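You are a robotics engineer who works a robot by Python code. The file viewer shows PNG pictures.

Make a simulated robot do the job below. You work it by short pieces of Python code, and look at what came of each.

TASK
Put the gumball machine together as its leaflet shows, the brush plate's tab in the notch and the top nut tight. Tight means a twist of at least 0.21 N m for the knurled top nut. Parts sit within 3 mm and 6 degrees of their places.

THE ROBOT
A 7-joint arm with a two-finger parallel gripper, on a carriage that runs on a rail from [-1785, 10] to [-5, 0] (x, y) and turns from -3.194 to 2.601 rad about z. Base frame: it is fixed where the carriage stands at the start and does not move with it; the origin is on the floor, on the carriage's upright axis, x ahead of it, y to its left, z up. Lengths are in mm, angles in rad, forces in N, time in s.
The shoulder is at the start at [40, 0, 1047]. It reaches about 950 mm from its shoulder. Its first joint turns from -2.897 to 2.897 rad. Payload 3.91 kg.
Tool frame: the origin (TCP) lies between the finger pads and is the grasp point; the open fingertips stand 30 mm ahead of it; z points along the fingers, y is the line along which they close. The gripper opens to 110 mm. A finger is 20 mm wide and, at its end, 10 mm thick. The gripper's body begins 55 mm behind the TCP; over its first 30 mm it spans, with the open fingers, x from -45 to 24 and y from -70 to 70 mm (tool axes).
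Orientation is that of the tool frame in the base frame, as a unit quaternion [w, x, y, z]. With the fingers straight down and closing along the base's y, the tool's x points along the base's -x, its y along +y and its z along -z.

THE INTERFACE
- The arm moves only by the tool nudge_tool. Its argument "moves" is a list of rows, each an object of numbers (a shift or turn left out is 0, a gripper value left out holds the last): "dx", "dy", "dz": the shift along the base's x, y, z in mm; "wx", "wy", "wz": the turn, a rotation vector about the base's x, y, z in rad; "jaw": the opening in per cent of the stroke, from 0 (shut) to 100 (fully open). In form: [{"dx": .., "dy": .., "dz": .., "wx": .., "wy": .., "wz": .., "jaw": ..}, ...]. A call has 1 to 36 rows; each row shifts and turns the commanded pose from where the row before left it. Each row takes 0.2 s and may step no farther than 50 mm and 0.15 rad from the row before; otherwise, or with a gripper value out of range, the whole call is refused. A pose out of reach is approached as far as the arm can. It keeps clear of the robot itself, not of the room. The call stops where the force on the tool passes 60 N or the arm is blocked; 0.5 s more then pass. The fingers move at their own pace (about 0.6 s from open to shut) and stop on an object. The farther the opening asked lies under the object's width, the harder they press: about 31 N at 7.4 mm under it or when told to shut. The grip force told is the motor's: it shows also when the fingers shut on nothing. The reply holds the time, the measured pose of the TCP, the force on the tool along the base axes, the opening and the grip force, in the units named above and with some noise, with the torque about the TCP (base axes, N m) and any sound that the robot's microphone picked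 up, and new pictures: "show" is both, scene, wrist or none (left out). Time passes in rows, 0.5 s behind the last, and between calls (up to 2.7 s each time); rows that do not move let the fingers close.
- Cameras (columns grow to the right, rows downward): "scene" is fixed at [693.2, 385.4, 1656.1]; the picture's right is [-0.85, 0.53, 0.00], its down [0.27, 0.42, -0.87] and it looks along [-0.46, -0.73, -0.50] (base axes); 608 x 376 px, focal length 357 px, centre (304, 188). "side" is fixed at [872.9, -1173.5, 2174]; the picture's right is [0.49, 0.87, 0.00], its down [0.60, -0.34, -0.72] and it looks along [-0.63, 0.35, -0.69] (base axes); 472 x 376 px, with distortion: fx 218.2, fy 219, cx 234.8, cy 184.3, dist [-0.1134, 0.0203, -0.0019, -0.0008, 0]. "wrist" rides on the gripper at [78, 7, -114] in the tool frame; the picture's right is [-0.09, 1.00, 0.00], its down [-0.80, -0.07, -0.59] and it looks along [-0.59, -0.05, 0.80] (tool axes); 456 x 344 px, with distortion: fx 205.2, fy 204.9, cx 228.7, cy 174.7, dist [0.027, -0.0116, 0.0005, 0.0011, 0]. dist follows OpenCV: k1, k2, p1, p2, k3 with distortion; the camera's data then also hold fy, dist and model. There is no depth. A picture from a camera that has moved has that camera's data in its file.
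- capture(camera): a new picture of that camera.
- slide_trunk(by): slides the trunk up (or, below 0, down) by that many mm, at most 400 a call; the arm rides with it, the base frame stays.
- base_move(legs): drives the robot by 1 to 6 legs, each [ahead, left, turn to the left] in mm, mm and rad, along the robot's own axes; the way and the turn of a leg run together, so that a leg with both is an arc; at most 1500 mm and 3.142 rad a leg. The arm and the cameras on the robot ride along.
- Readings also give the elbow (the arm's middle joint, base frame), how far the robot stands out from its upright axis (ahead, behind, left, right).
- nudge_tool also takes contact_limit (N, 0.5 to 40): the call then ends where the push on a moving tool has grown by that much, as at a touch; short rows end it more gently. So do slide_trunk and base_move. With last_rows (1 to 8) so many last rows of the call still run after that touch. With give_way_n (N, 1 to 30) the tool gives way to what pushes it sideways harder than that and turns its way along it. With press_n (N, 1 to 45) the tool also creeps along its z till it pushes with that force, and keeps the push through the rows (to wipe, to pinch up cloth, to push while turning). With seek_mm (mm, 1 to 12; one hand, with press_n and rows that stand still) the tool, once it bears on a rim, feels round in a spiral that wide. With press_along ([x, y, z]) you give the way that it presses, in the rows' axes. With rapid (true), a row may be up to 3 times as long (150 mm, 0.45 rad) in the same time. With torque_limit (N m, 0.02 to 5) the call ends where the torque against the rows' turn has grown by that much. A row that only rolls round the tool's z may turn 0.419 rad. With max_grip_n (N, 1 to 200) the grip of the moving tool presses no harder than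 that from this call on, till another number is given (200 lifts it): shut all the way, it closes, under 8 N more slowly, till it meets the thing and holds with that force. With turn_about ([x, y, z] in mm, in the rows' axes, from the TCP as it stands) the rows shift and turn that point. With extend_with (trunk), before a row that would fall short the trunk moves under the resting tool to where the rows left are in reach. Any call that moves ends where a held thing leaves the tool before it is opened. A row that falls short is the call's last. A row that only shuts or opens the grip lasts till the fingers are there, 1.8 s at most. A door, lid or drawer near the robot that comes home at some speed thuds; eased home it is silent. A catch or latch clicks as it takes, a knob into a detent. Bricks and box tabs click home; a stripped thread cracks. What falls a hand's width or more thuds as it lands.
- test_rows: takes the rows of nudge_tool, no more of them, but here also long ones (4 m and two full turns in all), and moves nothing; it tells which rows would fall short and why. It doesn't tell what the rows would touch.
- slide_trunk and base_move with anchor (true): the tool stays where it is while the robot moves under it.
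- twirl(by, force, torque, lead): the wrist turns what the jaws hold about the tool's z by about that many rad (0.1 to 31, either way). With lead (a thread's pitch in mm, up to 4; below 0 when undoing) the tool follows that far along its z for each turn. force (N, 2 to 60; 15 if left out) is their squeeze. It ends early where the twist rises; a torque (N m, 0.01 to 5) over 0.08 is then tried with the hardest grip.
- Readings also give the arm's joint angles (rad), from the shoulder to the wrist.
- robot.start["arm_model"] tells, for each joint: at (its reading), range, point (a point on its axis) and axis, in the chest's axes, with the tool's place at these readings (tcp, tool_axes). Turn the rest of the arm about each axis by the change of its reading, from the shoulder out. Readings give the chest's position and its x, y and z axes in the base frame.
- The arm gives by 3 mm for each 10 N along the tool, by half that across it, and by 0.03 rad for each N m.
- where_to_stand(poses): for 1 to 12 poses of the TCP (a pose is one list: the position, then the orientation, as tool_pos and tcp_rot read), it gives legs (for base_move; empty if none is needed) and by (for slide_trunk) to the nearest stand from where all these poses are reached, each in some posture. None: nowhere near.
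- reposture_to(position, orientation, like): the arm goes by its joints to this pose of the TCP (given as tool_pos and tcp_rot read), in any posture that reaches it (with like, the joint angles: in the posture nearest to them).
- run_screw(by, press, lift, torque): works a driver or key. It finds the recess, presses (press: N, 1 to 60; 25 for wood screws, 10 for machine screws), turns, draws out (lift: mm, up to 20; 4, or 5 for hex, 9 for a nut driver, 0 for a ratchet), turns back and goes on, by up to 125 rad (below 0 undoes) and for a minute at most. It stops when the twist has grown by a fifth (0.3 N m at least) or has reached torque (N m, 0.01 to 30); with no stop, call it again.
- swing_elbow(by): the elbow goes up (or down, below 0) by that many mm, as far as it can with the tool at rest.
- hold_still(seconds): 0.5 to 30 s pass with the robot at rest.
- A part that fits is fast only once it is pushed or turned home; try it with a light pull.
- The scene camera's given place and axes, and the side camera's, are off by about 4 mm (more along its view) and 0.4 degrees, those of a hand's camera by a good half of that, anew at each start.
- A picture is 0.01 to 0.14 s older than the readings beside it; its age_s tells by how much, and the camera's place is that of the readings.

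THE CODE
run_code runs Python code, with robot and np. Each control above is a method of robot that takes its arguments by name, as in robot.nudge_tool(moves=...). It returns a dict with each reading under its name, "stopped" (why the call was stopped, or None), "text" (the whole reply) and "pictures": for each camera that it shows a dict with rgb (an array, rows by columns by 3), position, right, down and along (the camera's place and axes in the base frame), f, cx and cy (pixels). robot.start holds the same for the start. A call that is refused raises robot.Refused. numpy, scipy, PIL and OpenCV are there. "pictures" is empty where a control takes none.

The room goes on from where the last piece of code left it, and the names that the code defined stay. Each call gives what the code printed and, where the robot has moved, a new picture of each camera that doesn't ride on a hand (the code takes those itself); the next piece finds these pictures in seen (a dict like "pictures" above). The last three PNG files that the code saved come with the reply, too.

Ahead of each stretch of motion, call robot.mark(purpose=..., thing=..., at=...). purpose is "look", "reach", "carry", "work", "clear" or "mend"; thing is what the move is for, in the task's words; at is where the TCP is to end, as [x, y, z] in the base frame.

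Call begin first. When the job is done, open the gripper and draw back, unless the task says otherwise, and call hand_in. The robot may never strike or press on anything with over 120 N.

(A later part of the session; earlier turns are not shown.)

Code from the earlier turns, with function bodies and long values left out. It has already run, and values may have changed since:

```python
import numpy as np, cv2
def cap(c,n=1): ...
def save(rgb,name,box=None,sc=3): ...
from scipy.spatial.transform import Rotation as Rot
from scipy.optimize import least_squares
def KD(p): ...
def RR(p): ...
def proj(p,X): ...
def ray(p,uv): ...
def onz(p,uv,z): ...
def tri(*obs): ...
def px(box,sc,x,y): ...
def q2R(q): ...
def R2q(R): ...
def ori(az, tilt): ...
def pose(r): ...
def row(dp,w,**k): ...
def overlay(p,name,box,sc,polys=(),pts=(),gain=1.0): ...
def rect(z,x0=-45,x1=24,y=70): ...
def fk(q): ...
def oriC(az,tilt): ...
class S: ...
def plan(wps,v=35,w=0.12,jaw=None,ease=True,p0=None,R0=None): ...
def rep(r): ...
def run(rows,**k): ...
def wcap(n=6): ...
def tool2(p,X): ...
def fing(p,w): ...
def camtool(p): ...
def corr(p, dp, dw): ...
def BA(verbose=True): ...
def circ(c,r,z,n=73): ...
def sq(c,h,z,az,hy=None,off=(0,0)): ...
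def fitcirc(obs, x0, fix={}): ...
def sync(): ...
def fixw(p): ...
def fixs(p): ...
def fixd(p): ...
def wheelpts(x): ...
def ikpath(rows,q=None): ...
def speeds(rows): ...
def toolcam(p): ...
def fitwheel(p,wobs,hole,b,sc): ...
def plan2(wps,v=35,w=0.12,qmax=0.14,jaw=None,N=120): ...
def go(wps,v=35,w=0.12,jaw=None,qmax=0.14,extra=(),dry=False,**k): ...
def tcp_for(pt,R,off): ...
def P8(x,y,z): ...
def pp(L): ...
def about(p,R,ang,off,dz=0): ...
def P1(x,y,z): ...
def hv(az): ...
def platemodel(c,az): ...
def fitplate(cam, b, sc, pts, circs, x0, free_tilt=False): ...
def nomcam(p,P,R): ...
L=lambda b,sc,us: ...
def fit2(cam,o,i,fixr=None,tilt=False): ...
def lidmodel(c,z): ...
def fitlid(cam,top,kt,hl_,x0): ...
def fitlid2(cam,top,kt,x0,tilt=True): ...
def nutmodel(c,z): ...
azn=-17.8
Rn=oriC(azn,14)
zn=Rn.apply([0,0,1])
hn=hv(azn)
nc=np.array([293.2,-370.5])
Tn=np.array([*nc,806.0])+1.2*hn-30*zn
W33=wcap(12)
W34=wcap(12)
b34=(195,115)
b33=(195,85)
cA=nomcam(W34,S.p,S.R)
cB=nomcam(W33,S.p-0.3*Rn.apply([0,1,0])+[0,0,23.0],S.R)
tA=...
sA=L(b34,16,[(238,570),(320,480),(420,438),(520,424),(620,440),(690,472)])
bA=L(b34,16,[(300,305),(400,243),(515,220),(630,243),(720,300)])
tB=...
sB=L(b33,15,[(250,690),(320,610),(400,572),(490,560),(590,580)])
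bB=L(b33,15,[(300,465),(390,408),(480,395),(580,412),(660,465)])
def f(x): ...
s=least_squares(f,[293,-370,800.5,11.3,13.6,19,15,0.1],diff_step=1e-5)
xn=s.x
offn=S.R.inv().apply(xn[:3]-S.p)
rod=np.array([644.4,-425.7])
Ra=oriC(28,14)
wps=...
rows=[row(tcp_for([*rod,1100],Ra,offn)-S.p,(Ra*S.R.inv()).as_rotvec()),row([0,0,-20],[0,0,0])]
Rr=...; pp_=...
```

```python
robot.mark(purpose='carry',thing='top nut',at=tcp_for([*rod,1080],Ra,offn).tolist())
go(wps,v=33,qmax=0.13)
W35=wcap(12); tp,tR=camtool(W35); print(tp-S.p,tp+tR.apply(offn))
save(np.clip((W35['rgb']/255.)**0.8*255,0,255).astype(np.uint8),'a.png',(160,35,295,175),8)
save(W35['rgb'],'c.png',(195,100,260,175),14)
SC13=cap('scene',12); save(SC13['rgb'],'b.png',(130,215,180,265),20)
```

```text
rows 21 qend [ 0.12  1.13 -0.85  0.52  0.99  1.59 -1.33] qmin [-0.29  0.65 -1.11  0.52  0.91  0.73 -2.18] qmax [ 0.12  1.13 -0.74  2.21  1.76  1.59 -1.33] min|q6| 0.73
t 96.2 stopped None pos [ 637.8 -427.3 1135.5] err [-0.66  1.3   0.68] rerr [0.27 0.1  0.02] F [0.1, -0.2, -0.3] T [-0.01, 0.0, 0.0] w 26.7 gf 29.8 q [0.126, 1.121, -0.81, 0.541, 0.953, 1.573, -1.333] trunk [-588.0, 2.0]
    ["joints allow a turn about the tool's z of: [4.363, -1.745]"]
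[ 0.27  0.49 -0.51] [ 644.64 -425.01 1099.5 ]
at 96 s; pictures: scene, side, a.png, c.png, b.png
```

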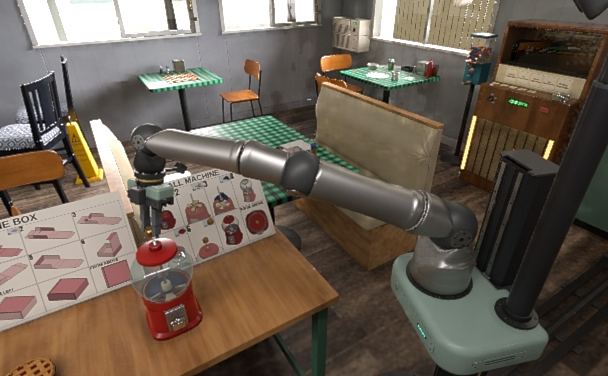

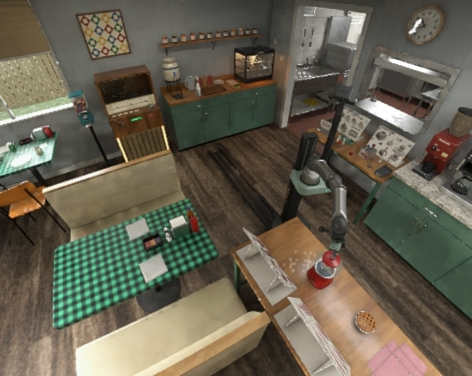

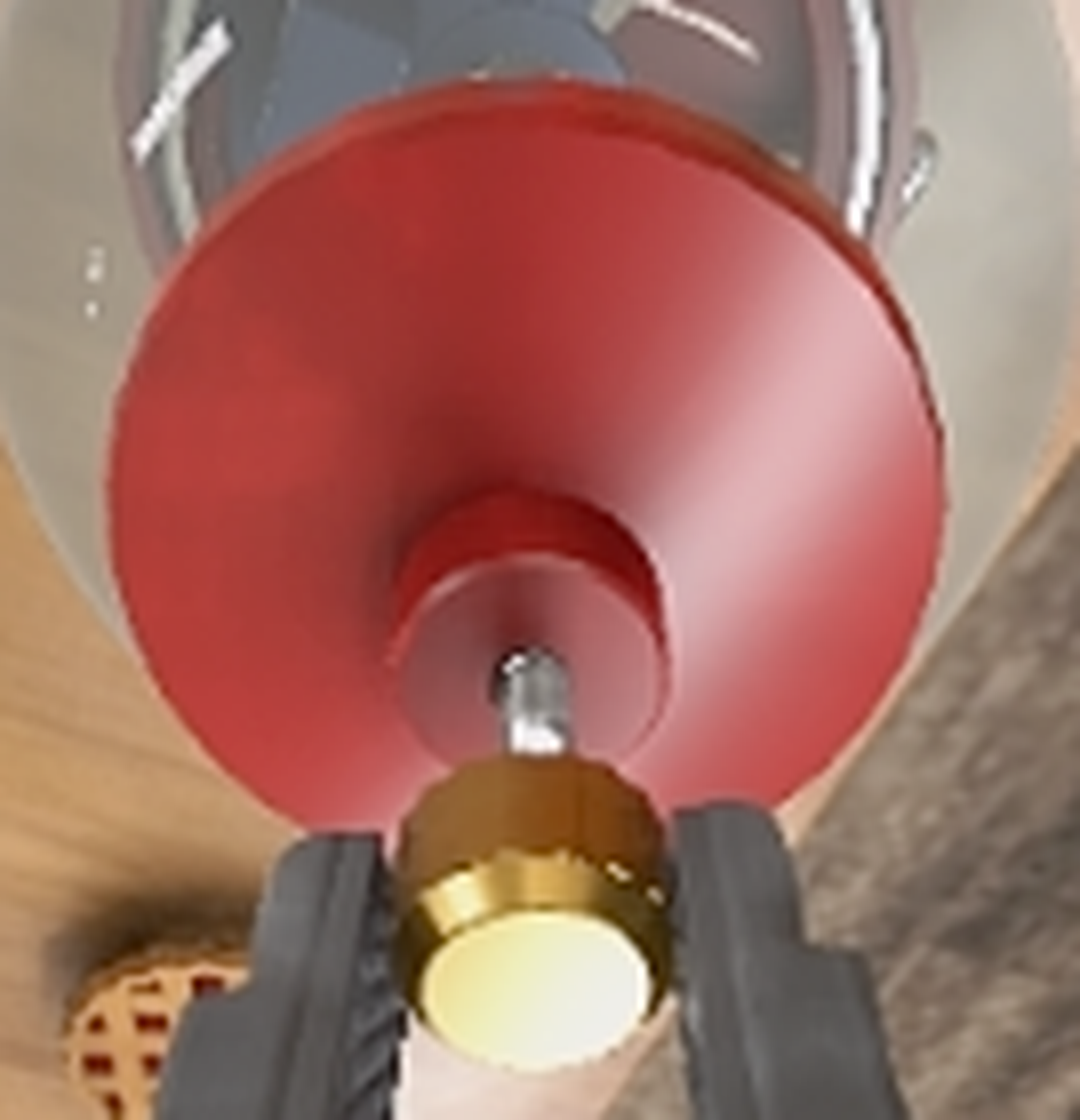

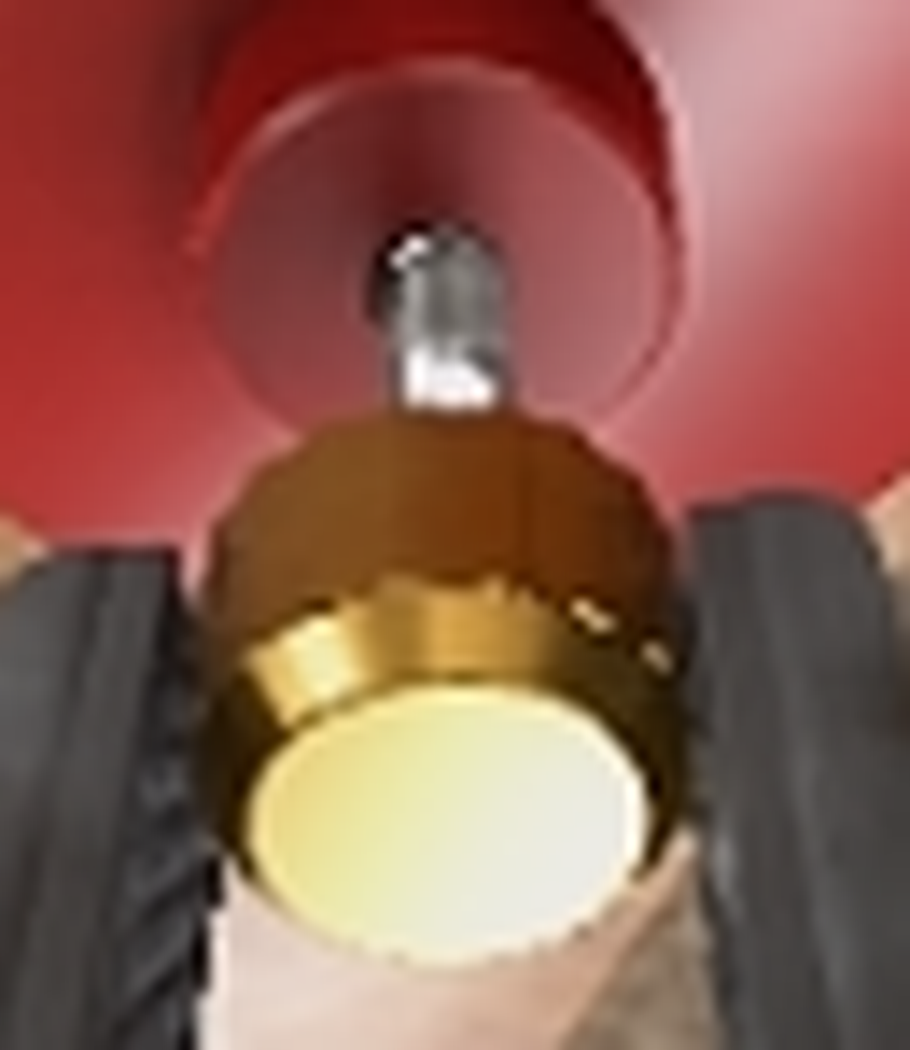

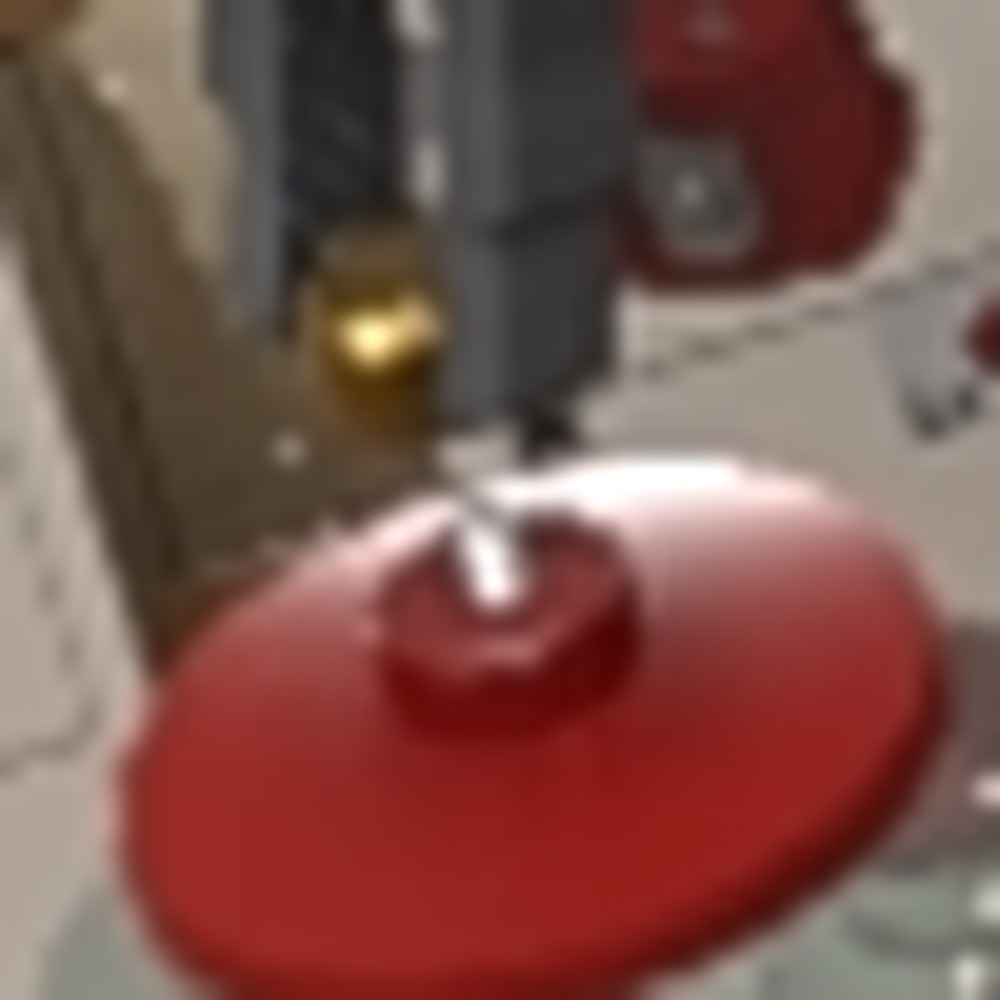

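```python
b35=(160,35);bz=(195,100);c=fixw(W35)
top=L(b35,8,[(108,500),(125,385),(520,122),(660,137),(780,198),(880,295),(935,420),(946,510),(920,640),(860,735),(790,812),(295,835),(200,750),(135,630)])
kt=L(bz,14,[(195,280),(230,165),(320,85),(440,55),(560,85),(650,165),(683,275),(655,380),(610,435),(280,432),(225,370)])
lk=fitlid2(c,top,kt,[644,-425,1070],False); fitlid2(c,top,kt,[644,-425,1070],True)
print('with z=1070',fitcirc([(c,kt)],[644,-425,1070,15.5],{2:1070.0}),fitcirc([(c,top)],[644,-425,1070,50.3],{2:1048.7}))
print('rod base',onz(c,px(bz,14,447,282),lk[2]),'tip',onz(c,px(bz,14,452,400),lk[2]+11))
tN=L(bz,14,[(248,830),(275,750),(350,700),(450,682),(550,698),(625,755),(648,820),(620,895),(545,948),(450,968),(360,948),(280,895)])
sN=L(bz,14,[(245,660),(320,610),(450,582),(580,605),(665,660)])
bN=L(bz,14,[(215,540),(280,455),(360,418),(450,405),(550,420),(630,470),(675,535)])
def f(x):
    R=Rot.from_rotvec([x[3],x[4],0]);r=[]
    for us,rad,z in zip((tN,sN,bN),(xn[3]-0.4,xn[4],xn[4]),(xn[5],xn[6],0)):
        cc=proj(c,x[:3]+R.apply(circ([0,0],rad,z,2881)));r+=[np.min(np.linalg.norm(cc-u,axis=1)) for u in us]
    return np.r_[r,(tR.inv().apply(x[:3]-tp)[2]-offn[2])*1.0]
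s=least_squares(f,[644.6,-425,1099.5,0.005,0.005],diff_step=1e-5,x_scale=[1,1,1,.02,.02]);print('nut',s.x[:3],np.degrees(s.x[3:]),np.sqrt(np.mean(s.fun**2)))
nb=tp+tR.apply(offn)
overlay(fixs(SC13),'b.png',(130,215,180,265),20,nutmodel(nb,nb[2])+[circ(lk,15.5,lk[2]),circ(lk,50.3,lk[2]-21.3),np.array([lk,lk+[0,0,11]])])
overlay(c,'c.png',(195,100,260,175),14,[circ(nb,xn[4],nb[2]),circ(nb,xn[3],nb[2]+xn[5]),circ(nb,4,1080.7),circ(nb,4,1070),circ(lk,15.5,lk[2])])
```

```text
[ 644.67 -424.5  1069.56] tilt [0. 0. 0.] 0.6252659660039053
[ 644.62 -424.57 1069.12] tilt [ 1.12 -2.02  0.  ] 0.4408526067821773
with z=1070 (array([ 644.21, -424.67, 1070.  ,   16.03]), np.float64(0.33109572837433804)) (array([ 644.75, -424.43, 1048.7 ,   50.21]), np.float64(0.4744084798442325))
rod base [ 644.15 -424.33 1069.56] tip [ 644.99 -423.89 1080.56]
nut [ 644.59 -424.89 1099.58] [0.6  0.08] 0.20923918180768533
at 96 s; pictures: b.png, c.png
```

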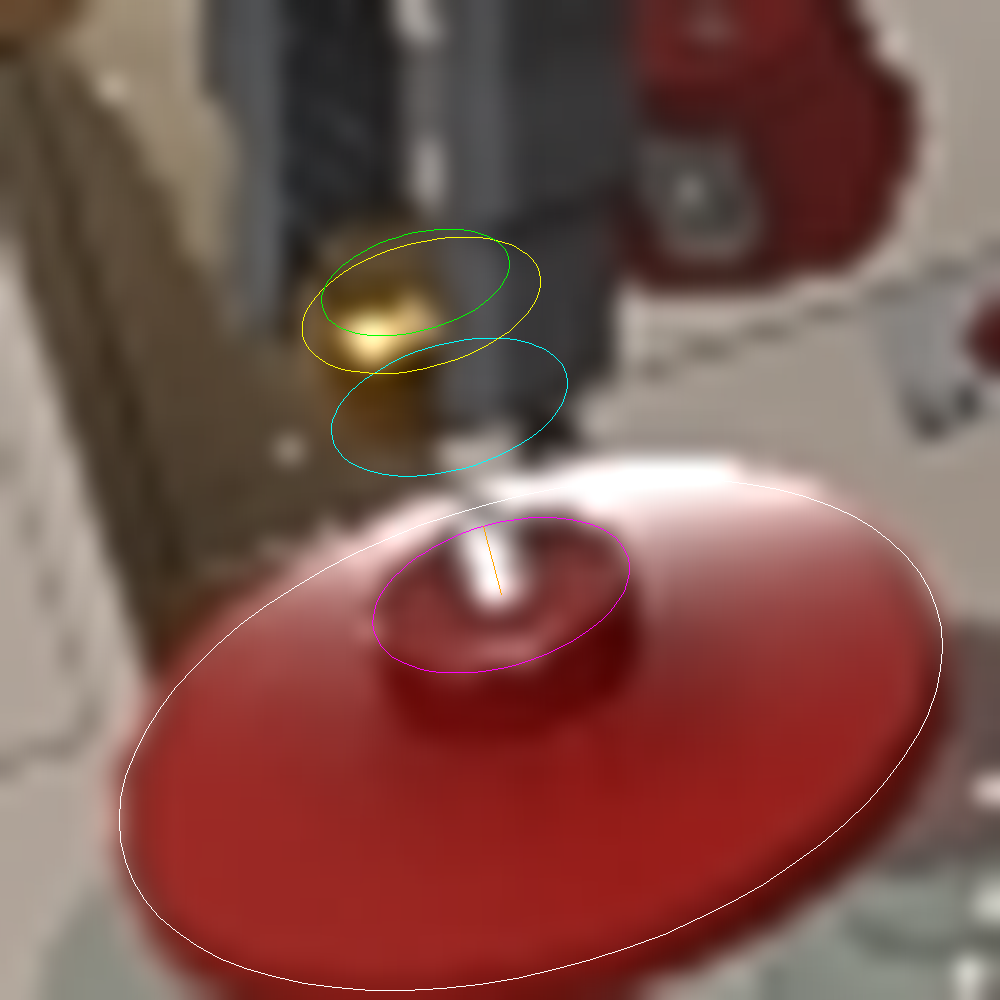

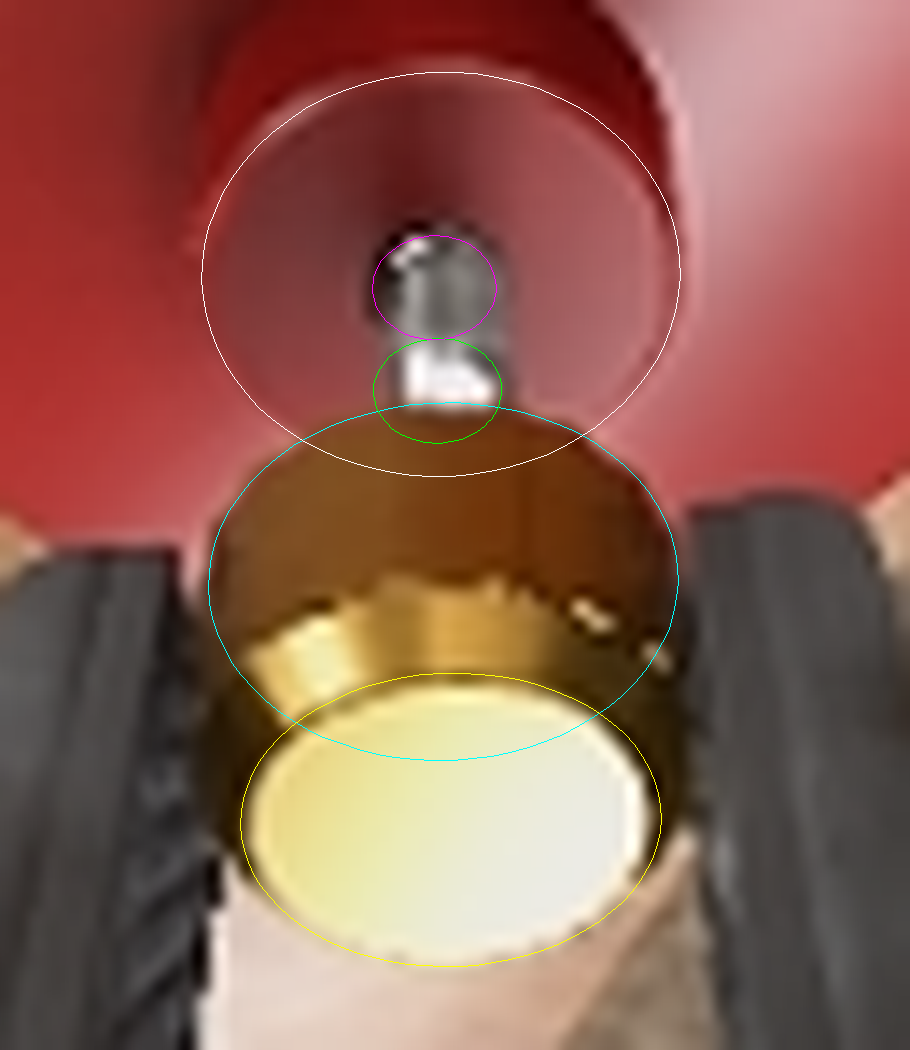

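```python
a=S.p+[-0.4,0.75,-12]; go([(a,S.R)],v=5,contact_limit=2.5,extra=[dict(dz=-2)]*8)
W36=wcap(12); tp,tR=camtool(W36); print(tp-S.p,tp+tR.apply(offn))
save(np.clip((W36['rgb']/255.)**0.8*255,0,255).astype(np.uint8),'a.png',(160,45,295,185),8)
save(W36['rgb'],'c.png',(195,100,260,175),14)
```

```text
rows 12 qend [ 0.11  1.12 -0.81  0.6   0.95  1.54 -1.36] qmin [ 0.11  1.12 -0.81  0.54  0.95  1.54 -1.36] qmax [ 0.13  1.12 -0.81  0.6   0.95  1.57 -1.33] min|q6| 1.54
t 99.2 stopped stopped in row 12: the force on the tool changed by as much as was asked; the commanded pose now lies on the row's line, as far along as the tool got pos [ 637.  -426.6 1108.9] err [0. 0. 0.] rerr [0. 0. 0.] F [0.2, 0.6, 0.2] T [-0.01, 0.0, 0.06] w 26.7 gf 30.0 q [0.094, 1.119, -0.801, 0.635, 0.944, 1.508, -1.377] trunk [-589.0, 1.0]
    ["joints allow a turn about the tool's z of: [4.363, -1.745]", "stopped in row 12: the force on the tool changed by as much as was asked; the commanded pose now lies on the row's line, as far along as the tool got"]
[ 1.8  -1.15 -0.35] [ 644.69 -424.66 1073.74]
at 99 s; pictures: scene, side, a.png, c.png
```

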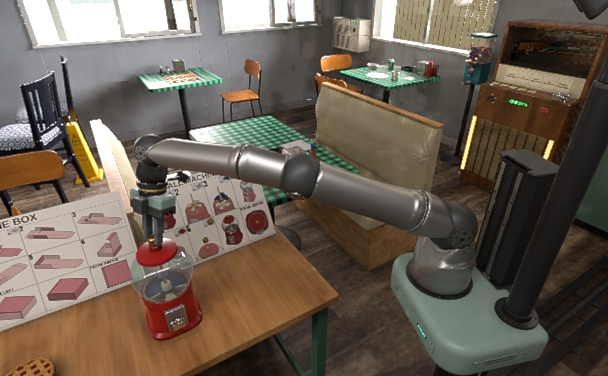

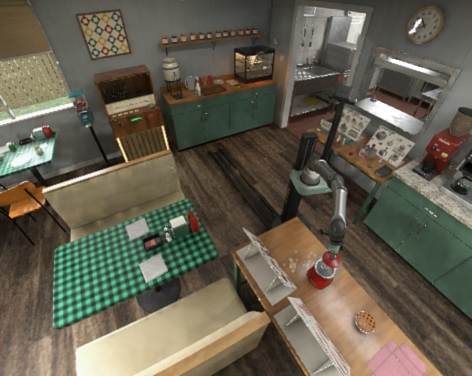

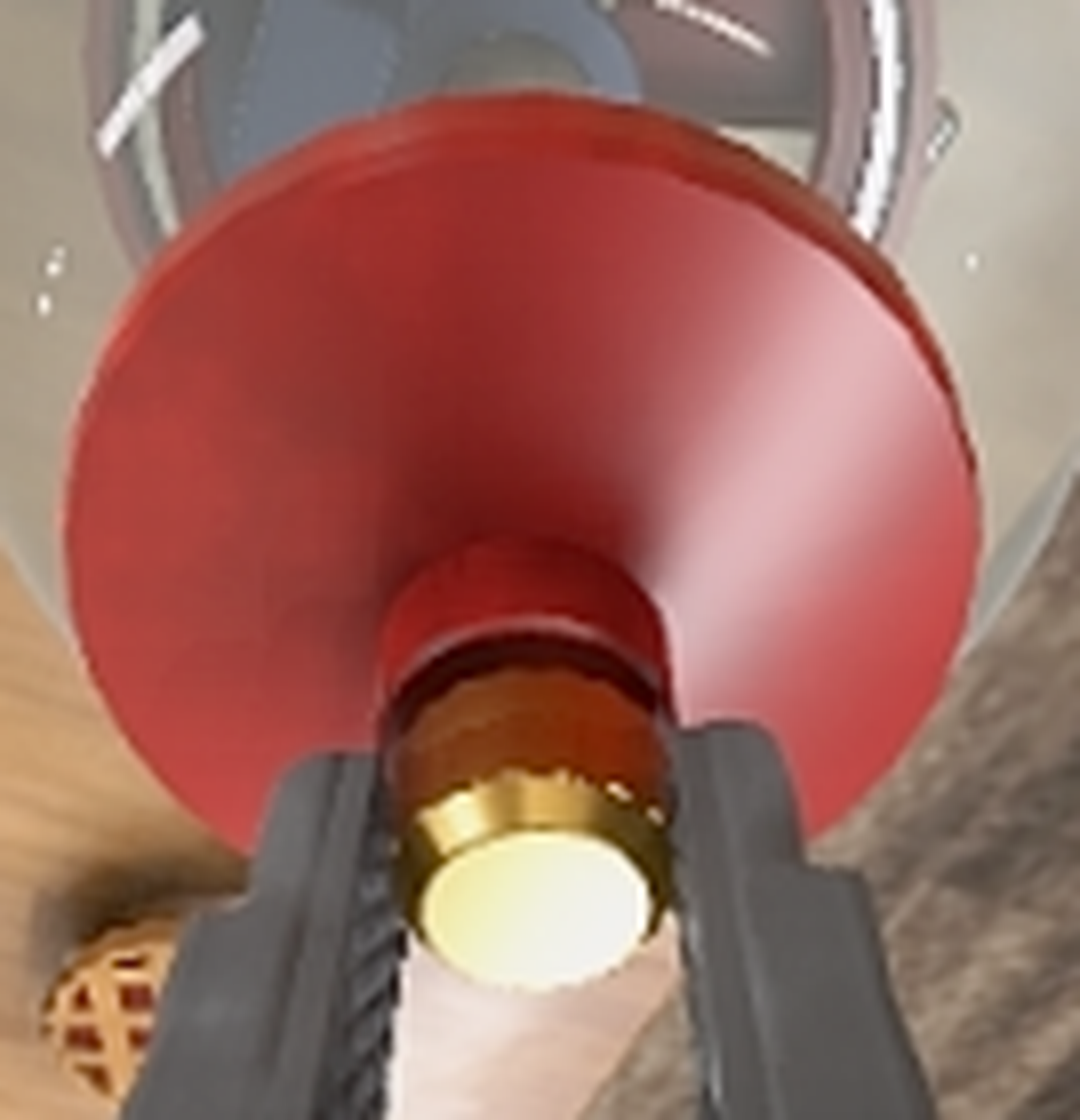

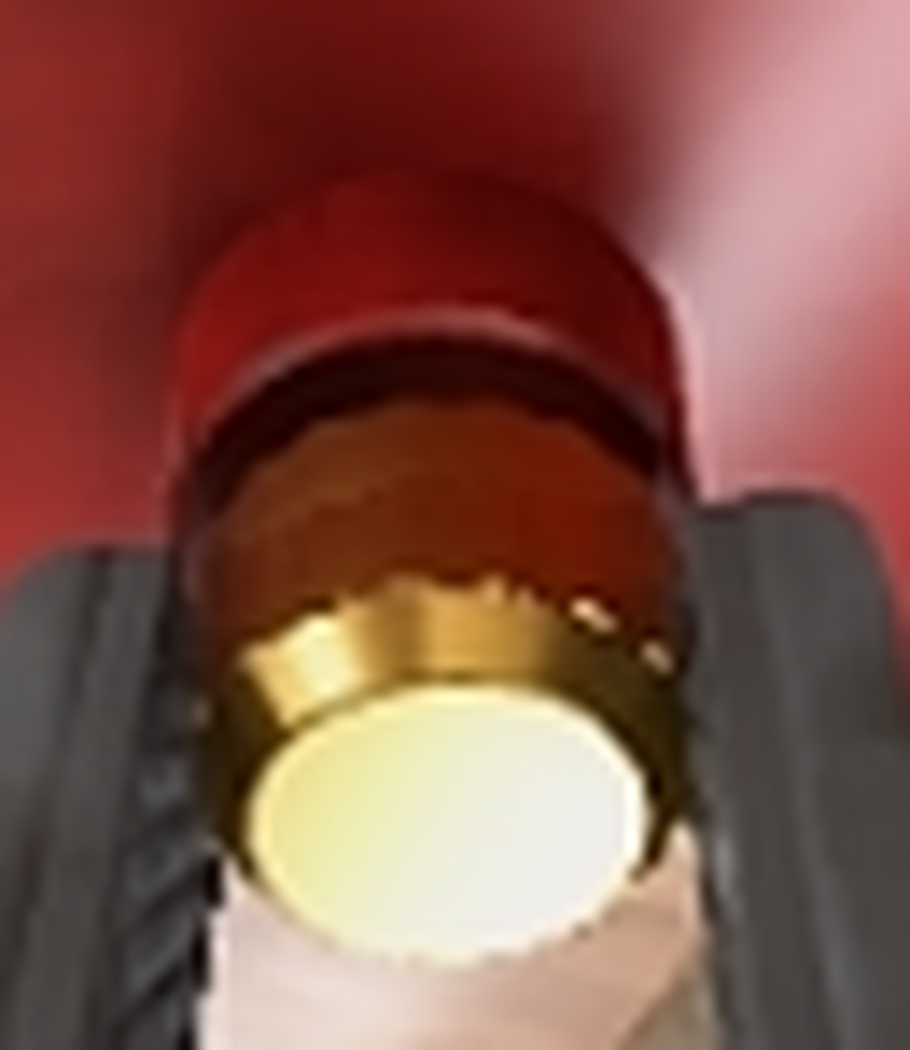

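```python
def stroke(deg,dz,step=7.5,off=None):
    off=offn if off is None else off
    n=int(np.ceil(abs(deg)/step))+1;wt=np.ones(n);wt[0]=wt[-1]=.5;wt/=wt.sum()
    p,R=S.p,S.R;rows=[]
    for w_ in wt:
        p2,R2=about(p,R,deg*w_,off,dz*w_);rows.append(row(p2-p,(R2*R.inv()).as_rotvec()));p,R=p2,R2
    return rows
S.R=Ra
robot.mark(purpose='work',thing='top nut',at=[644,-420,1105])
rows=[dict(dz=-0.6)]+stroke(-62,-0.3)+[dict(dz=0),dict(dz=0)]
print(robot.test_rows(moves=rows)['text'])
run(rows,torque_limit=0.18)
W37=wcap(12); tp,tR=camtool(W37); print(tp-S.p,tp+tR.apply(offn))
save(W37['rgb'],'c.png',(195,100,260,175),14)
```

```text
every row is in reach
t 101.8 stopped None pos [ 638.8 -419.4 1109.1] err [1.21 0.41 1.1 ] rerr [ 0.27  0.22 -0.08] F [-2.4, 1.2, -3.3] T [0.02, 0.01, 0.0] w 26.7 gf 30.0 q [-0.14, 1.07, -1.023, 0.922, 0.937, 1.274, -0.377] trunk [-589.0, 1.0]
    ['mean force: [-2.24, 1.86, -2.2]', "joints allow a turn about the tool's z of: [3.491, -2.793]"]
[ 1.15 -0.55  1.79] [ 643.98 -424.2  1074.95]
at 102 s; pictures: scene, side, c.png
```

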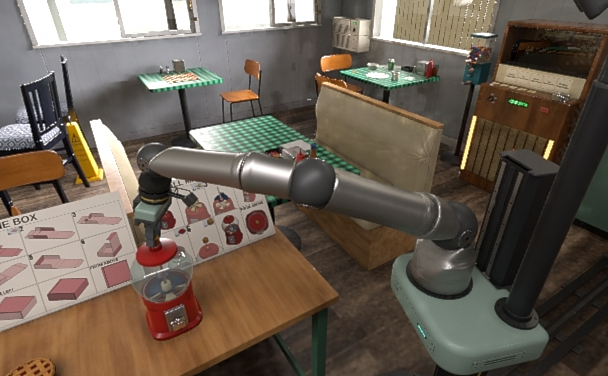

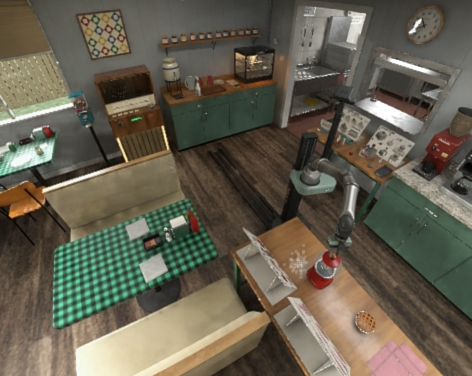

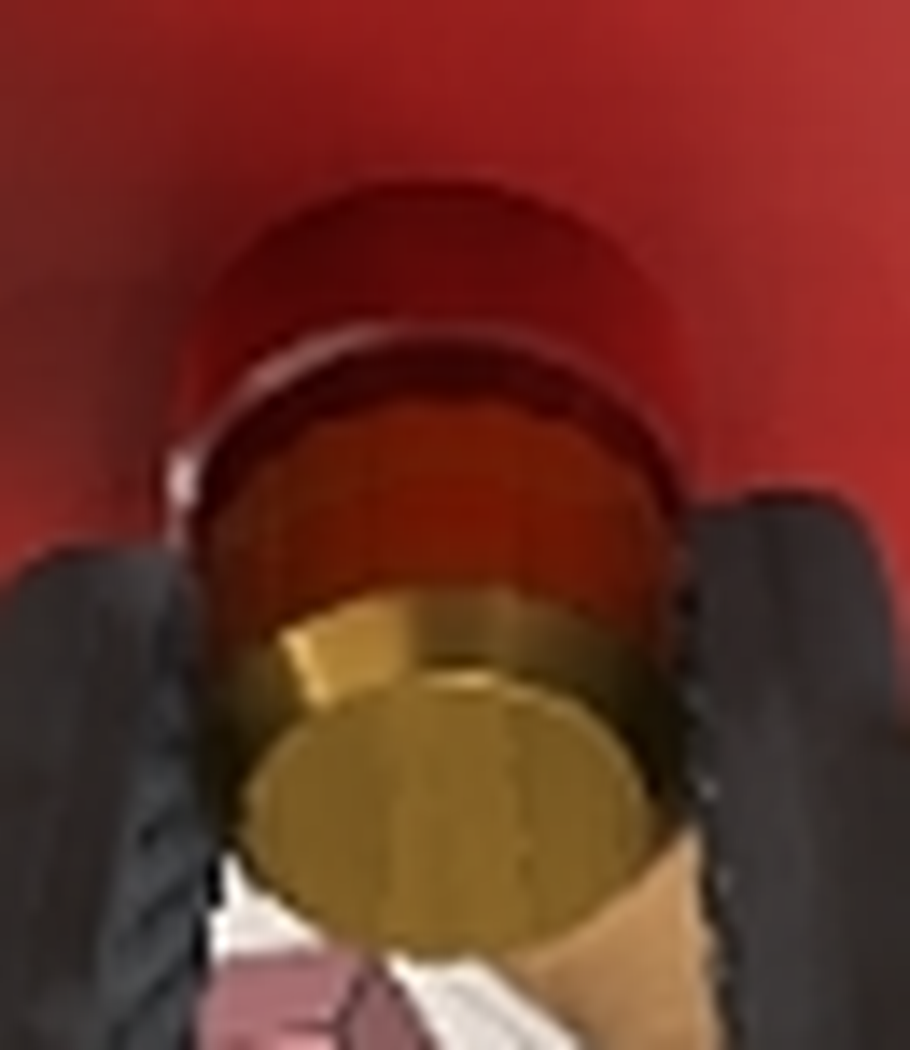

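```python
rows=[row([-0.3,0.3,-0.5],[0,0,0])]+stroke(-68,-0.5)+[dict(dz=0),dict(dz=0)]
print(robot.test_rows(moves=rows)['text'])
run(rows,torque_limit=0.18)
W38=wcap(12); tp,tR=camtool(W38); print(tp-S.p,tp+tR.apply(offn))
save(W38['rgb'],'c.png',(195,100,260,175),14)
```

```text
every row is in reach
t 104.7 stopped None pos [ 644.2 -417.5 1109.1] err [-0.04 -0.52  2.1 ] rerr [ 0.18 -0.13 -0.25] F [-2.2, -1.2, -0.7] T [0.07, -0.04, -0.02] w 26.7 gf 30.3 q [-0.094, 1.237, -1.22, 0.579, 0.901, 1.531, 0.983] trunk [-589.0, 1.0]
    ['mean force: [-2.05, -1.46, -0.92]', "joints allow a turn about the tool's z of: [2.094, -4.014]"]
[-0.58 -2.4   2.39] [ 642.15 -425.81 1074.57]
at 105 s; pictures: scene, side, c.png
```

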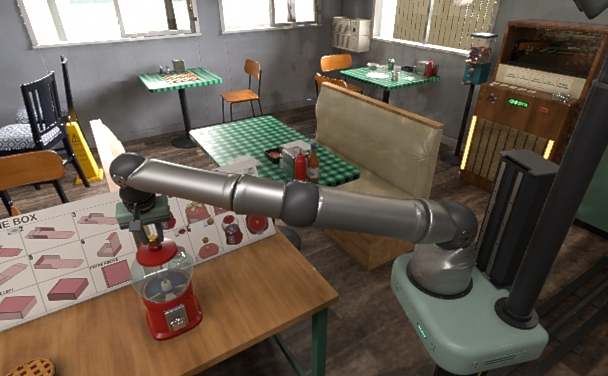

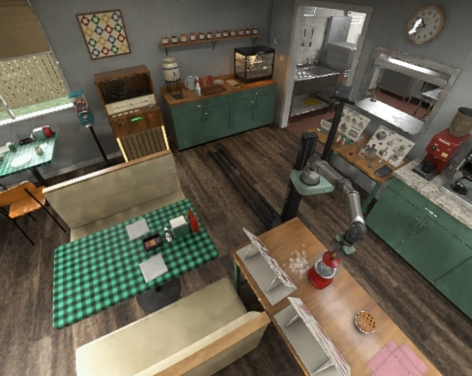

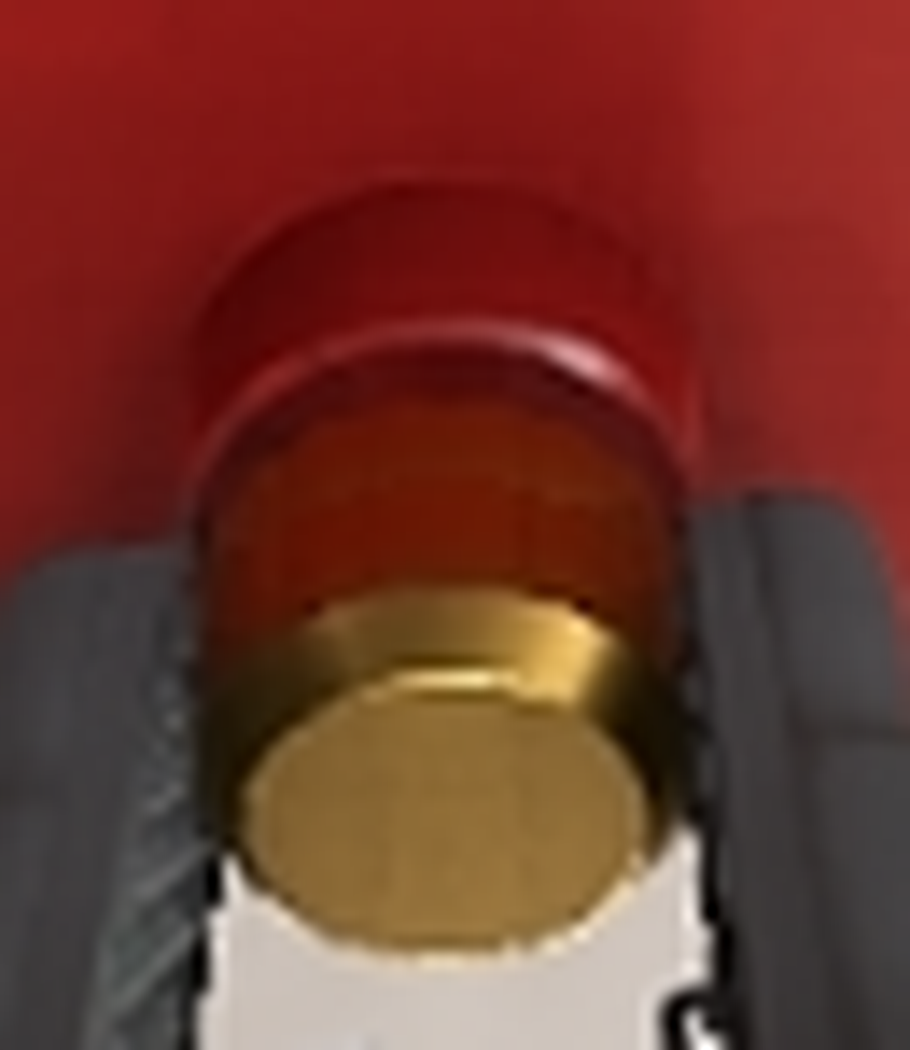

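```python
cp=S.p+S.R.apply([-0.3,-0.2,26.2])+[-0.3,-0.2,-0.25]
def leanroll(lean,roll,az=-34):
    return Rot.from_rotvec(-np.radians(lean)*hv(az+90))*oriC(roll,0)
print(leanroll(3.5,-34).apply([0,0,1]),oriC(-34,3.5).apply([0,0,1]))
Rt=leanroll(3.6,28); offt=np.array([0,0,23.5])
off0=S.R.inv().apply(cp-S.p)
wps=[]
for t in np.linspace(0,1,7)[1:]:
    Rk=leanroll(14+(3.6-14)*t,-102+130*t,-102+68*min(1,t*1.6)); ok=off0+(offt-off0)*t
    wps.append((cp-Rk.apply(ok),Rk))
rows,Q=plan2(wps,20,0.14,0.2); rows=[dict(jaw=33)]+rows
print(len(rows),Q[-1],Q[:,3].min()); t=robot.test_rows(moves=rows)['text'];print(t)
if 'every row' in t:
    run(rows)
    W39=wcap(12); tp,tR=camtool(W39); print(tp-S.p,tp+tR.apply(offt))
    cn=nomcam(W39,S.p,S.R)
    overlay(cn,'c.png',(190,100,265,185),13,[circ(cp,xn[4],cp[2]-9.5),circ(cp,xn[3]-0.4,cp[2]-9.5+xn[5])])
```

```text
[ 0.05 -0.03 -1.  ] [ 0.05 -0.03 -1.  ]
19 [ 0.07  1.19 -0.88  0.47  0.81  1.57 -1.26] 0.4739178479391761
every row is in reach
t 109.2 stopped None pos [ 642.3 -422.9 1107.3] err [ 1.15 -0.1   2.45] rerr [0.09 0.27 0.26] F [-0.4, 0.6, -0.1] T [0.0, -0.02, 0.04] w 36.3 gf 0.0 q [0.079, 1.187, -0.848, 0.459, 0.78, 1.576, -1.257] trunk [-589.0, 1.0]
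    ["joints allow a turn about the tool's z of: [4.189, -1.745]"]
[ 0.87 -0.07  2.83] [ 643.18 -423.63 1084.23]
at 109 s; pictures: scene, side, c.png
```

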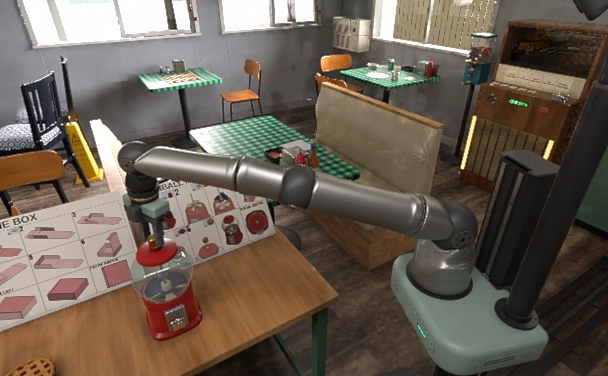

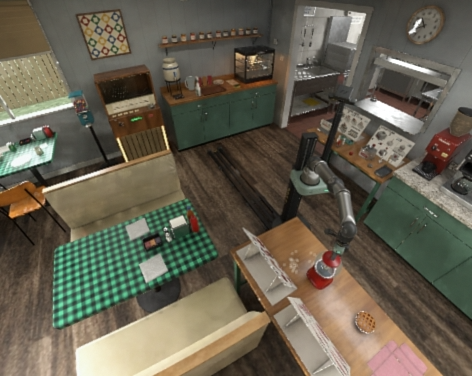

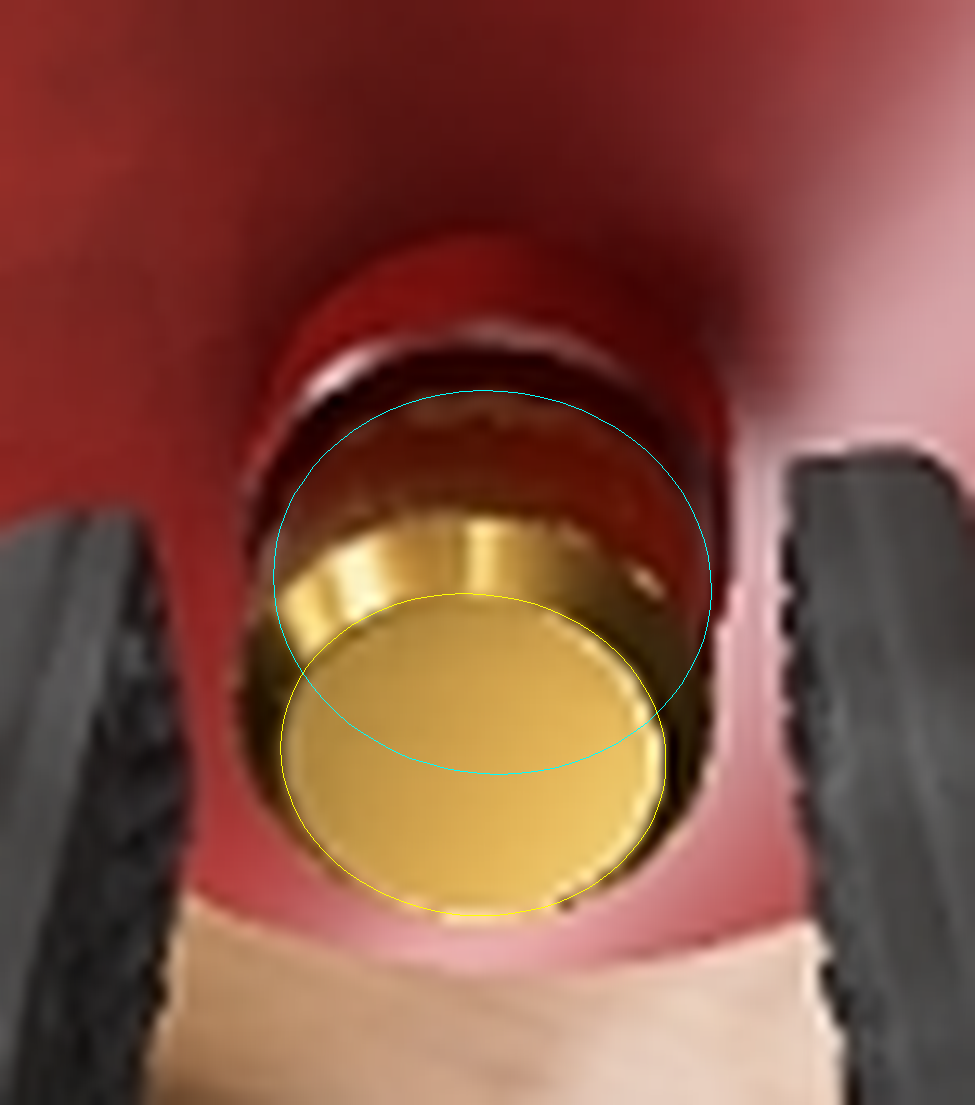

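```python
robot.mark(purpose='work',thing='top nut',at=(S.p+[0,0,-3]).tolist())
r=robot.twirl(by=12.6,force=15,torque=0.30,lead=1.5)
print(r['text']); S.last=r; S.p,S.R=pose(r)
W40=wcap(12); tp,tR=camtool(W40); print(tp,tp+tR.apply(offt))
save(np.clip((W40['rgb']/255.)**0.8*255,0,255).astype(np.uint8),'c.png',(190,100,265,185),13)
SC14=cap('scene',12); save(SC14['rgb'],'b.png',(125,215,205,345),8)
```

```text
t: 146.5
tool_pos: [641.1, -423.8, 1106.2]
tcp_rot: [0.026, 0.975, 0.219, 0.016]
wrist_force: [-0.4, -0.1, -0.6]
mean force: [-0.54, 0.18, 0.15]
ft_torque: [-0.01, 0.01, -0.02]
grip_width: 43.1
gripper_force: 0.1
joint angles: [0.129, 1.145, -0.525, 0.466, 0.468, 1.525, 1.997]
elbow: [349.6, -196.8, 1270.7]
trunk travel left (down, up): [-588.0, 2.0]
robot x, y, heading: [1.0, -0.2, -0.345]
stands out: [827.0, 1919.0, 229.0, 777.0]
chest position: [-0.1, -0.6, 1142.2]
chest axes: [[0.9407, -0.3391, 0.0], [0.3391, 0.9407, 0.0], [0.0, 0.0, 1.0]]
fingers rolled: 12.601
strokes: 5
[ 642.82 -423.01 1105.21] [ 643.78 -424.05 1081.75]
at 147 s; pictures: scene, side, c.png, b.png
```

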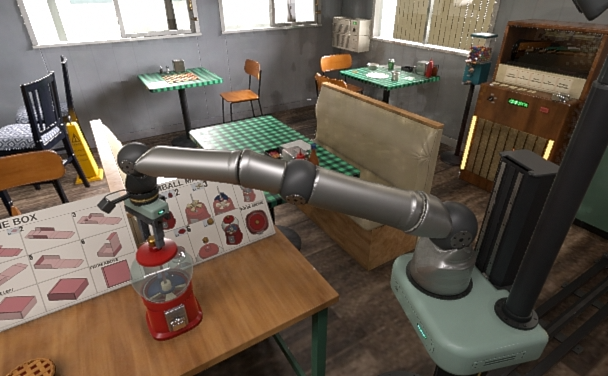

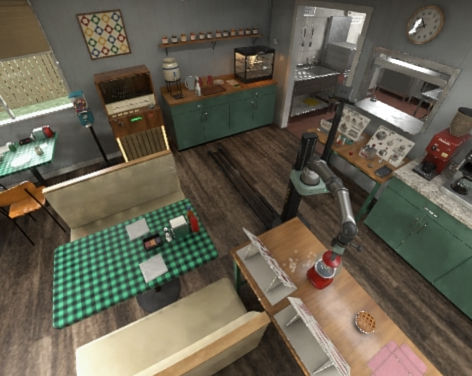

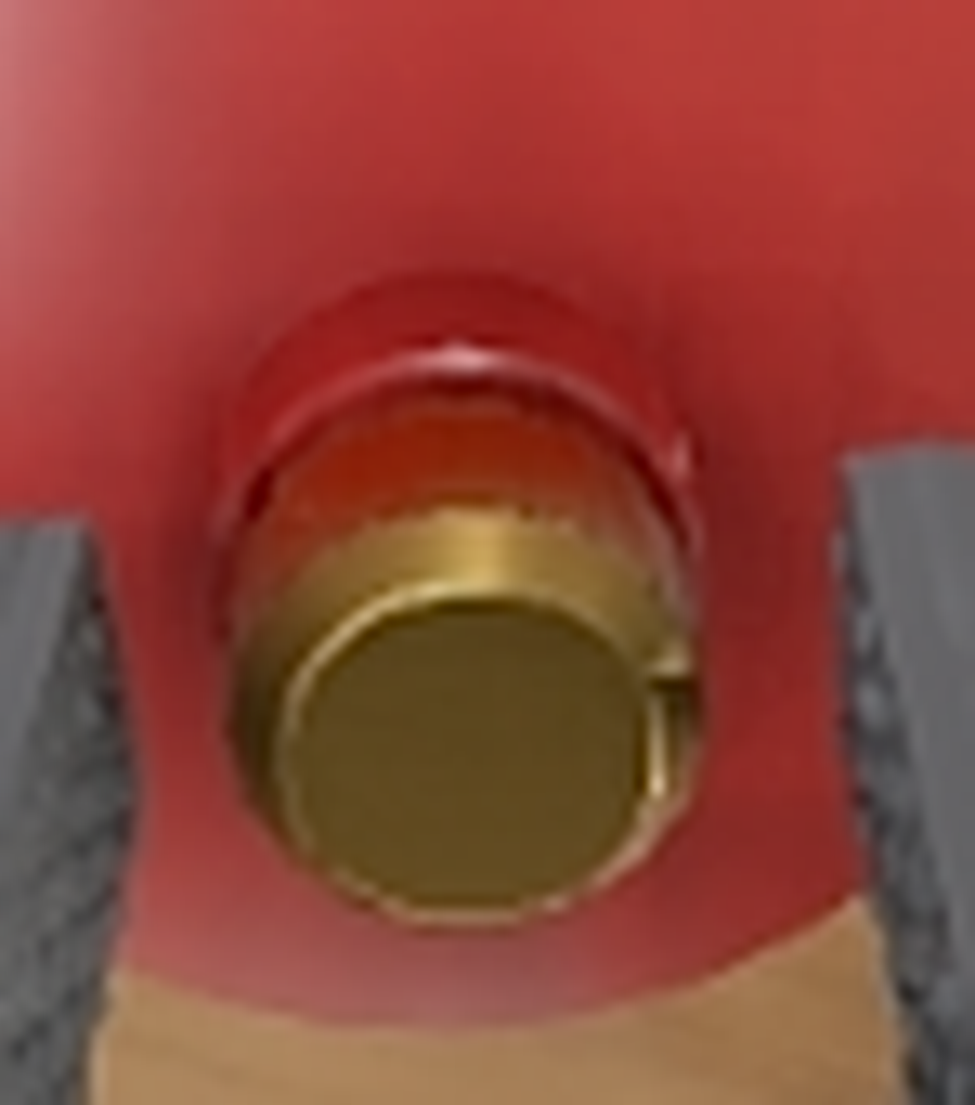

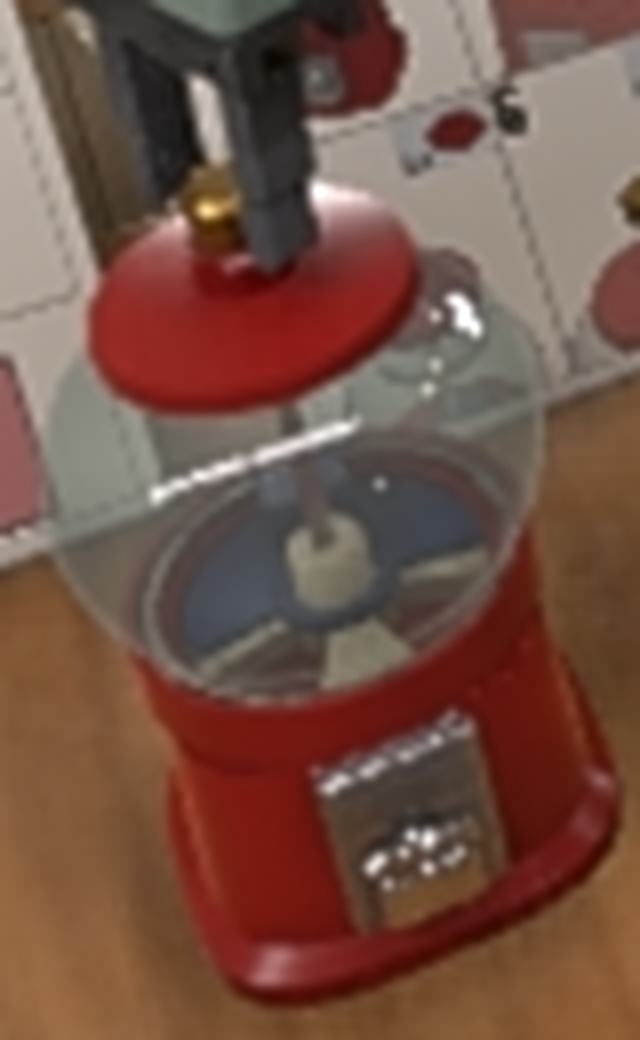

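```python
r=robot.twirl(by=9.4,force=15,torque=0.30,lead=1.25)
print(r['text']); S.last=r; S.p,S.R=pose(r)
W41=wcap(12); tp,tR=camtool(W41); print(tp,tp+tR.apply(offt))
save(np.clip((W41['rgb']/255.)**0.8*255,0,255).astype(np.uint8),'c.png',(190,100,265,185),13)
SC15=cap('scene',12); save(SC15['rgb'],'b.png',(125,215,205,345),8)
```

```text
t: 181.1
tool_pos: [642.3, -422.4, 1103.9]
tcp_rot: [0.024, 0.973, 0.229, 0.018]
wrist_force: [-0.2, -0.6, 0.2]
mean force: [0.12, -0.18, 0.16]
ft_torque: [0.02, 0.0, -0.03]
grip_width: 42.2
gripper_force: 0.0
joint angles: [0.171, 1.124, -0.326, 0.475, 0.293, 1.503, 2.016]
elbow: [342.0, -202.0, 1278.0]
trunk travel left (down, up): [-588.0, 2.0]
robot x, y, heading: [1.0, -0.2, -0.345]
stands out: [825.0, 1919.0, 229.0, 777.0]
chest position: [-0.1, -0.6, 1142.2]
chest axes: [[0.9407, -0.3391, 0.0], [0.3391, 0.9407, 0.0], [0.0, 0.0, 1.0]]
fingers rolled: 9.407
strokes: 4
[ 643.21 -423.19 1103.87] [ 644.3  -424.08 1080.42]
at 181 s; pictures: scene, side, c.png, b.png
```

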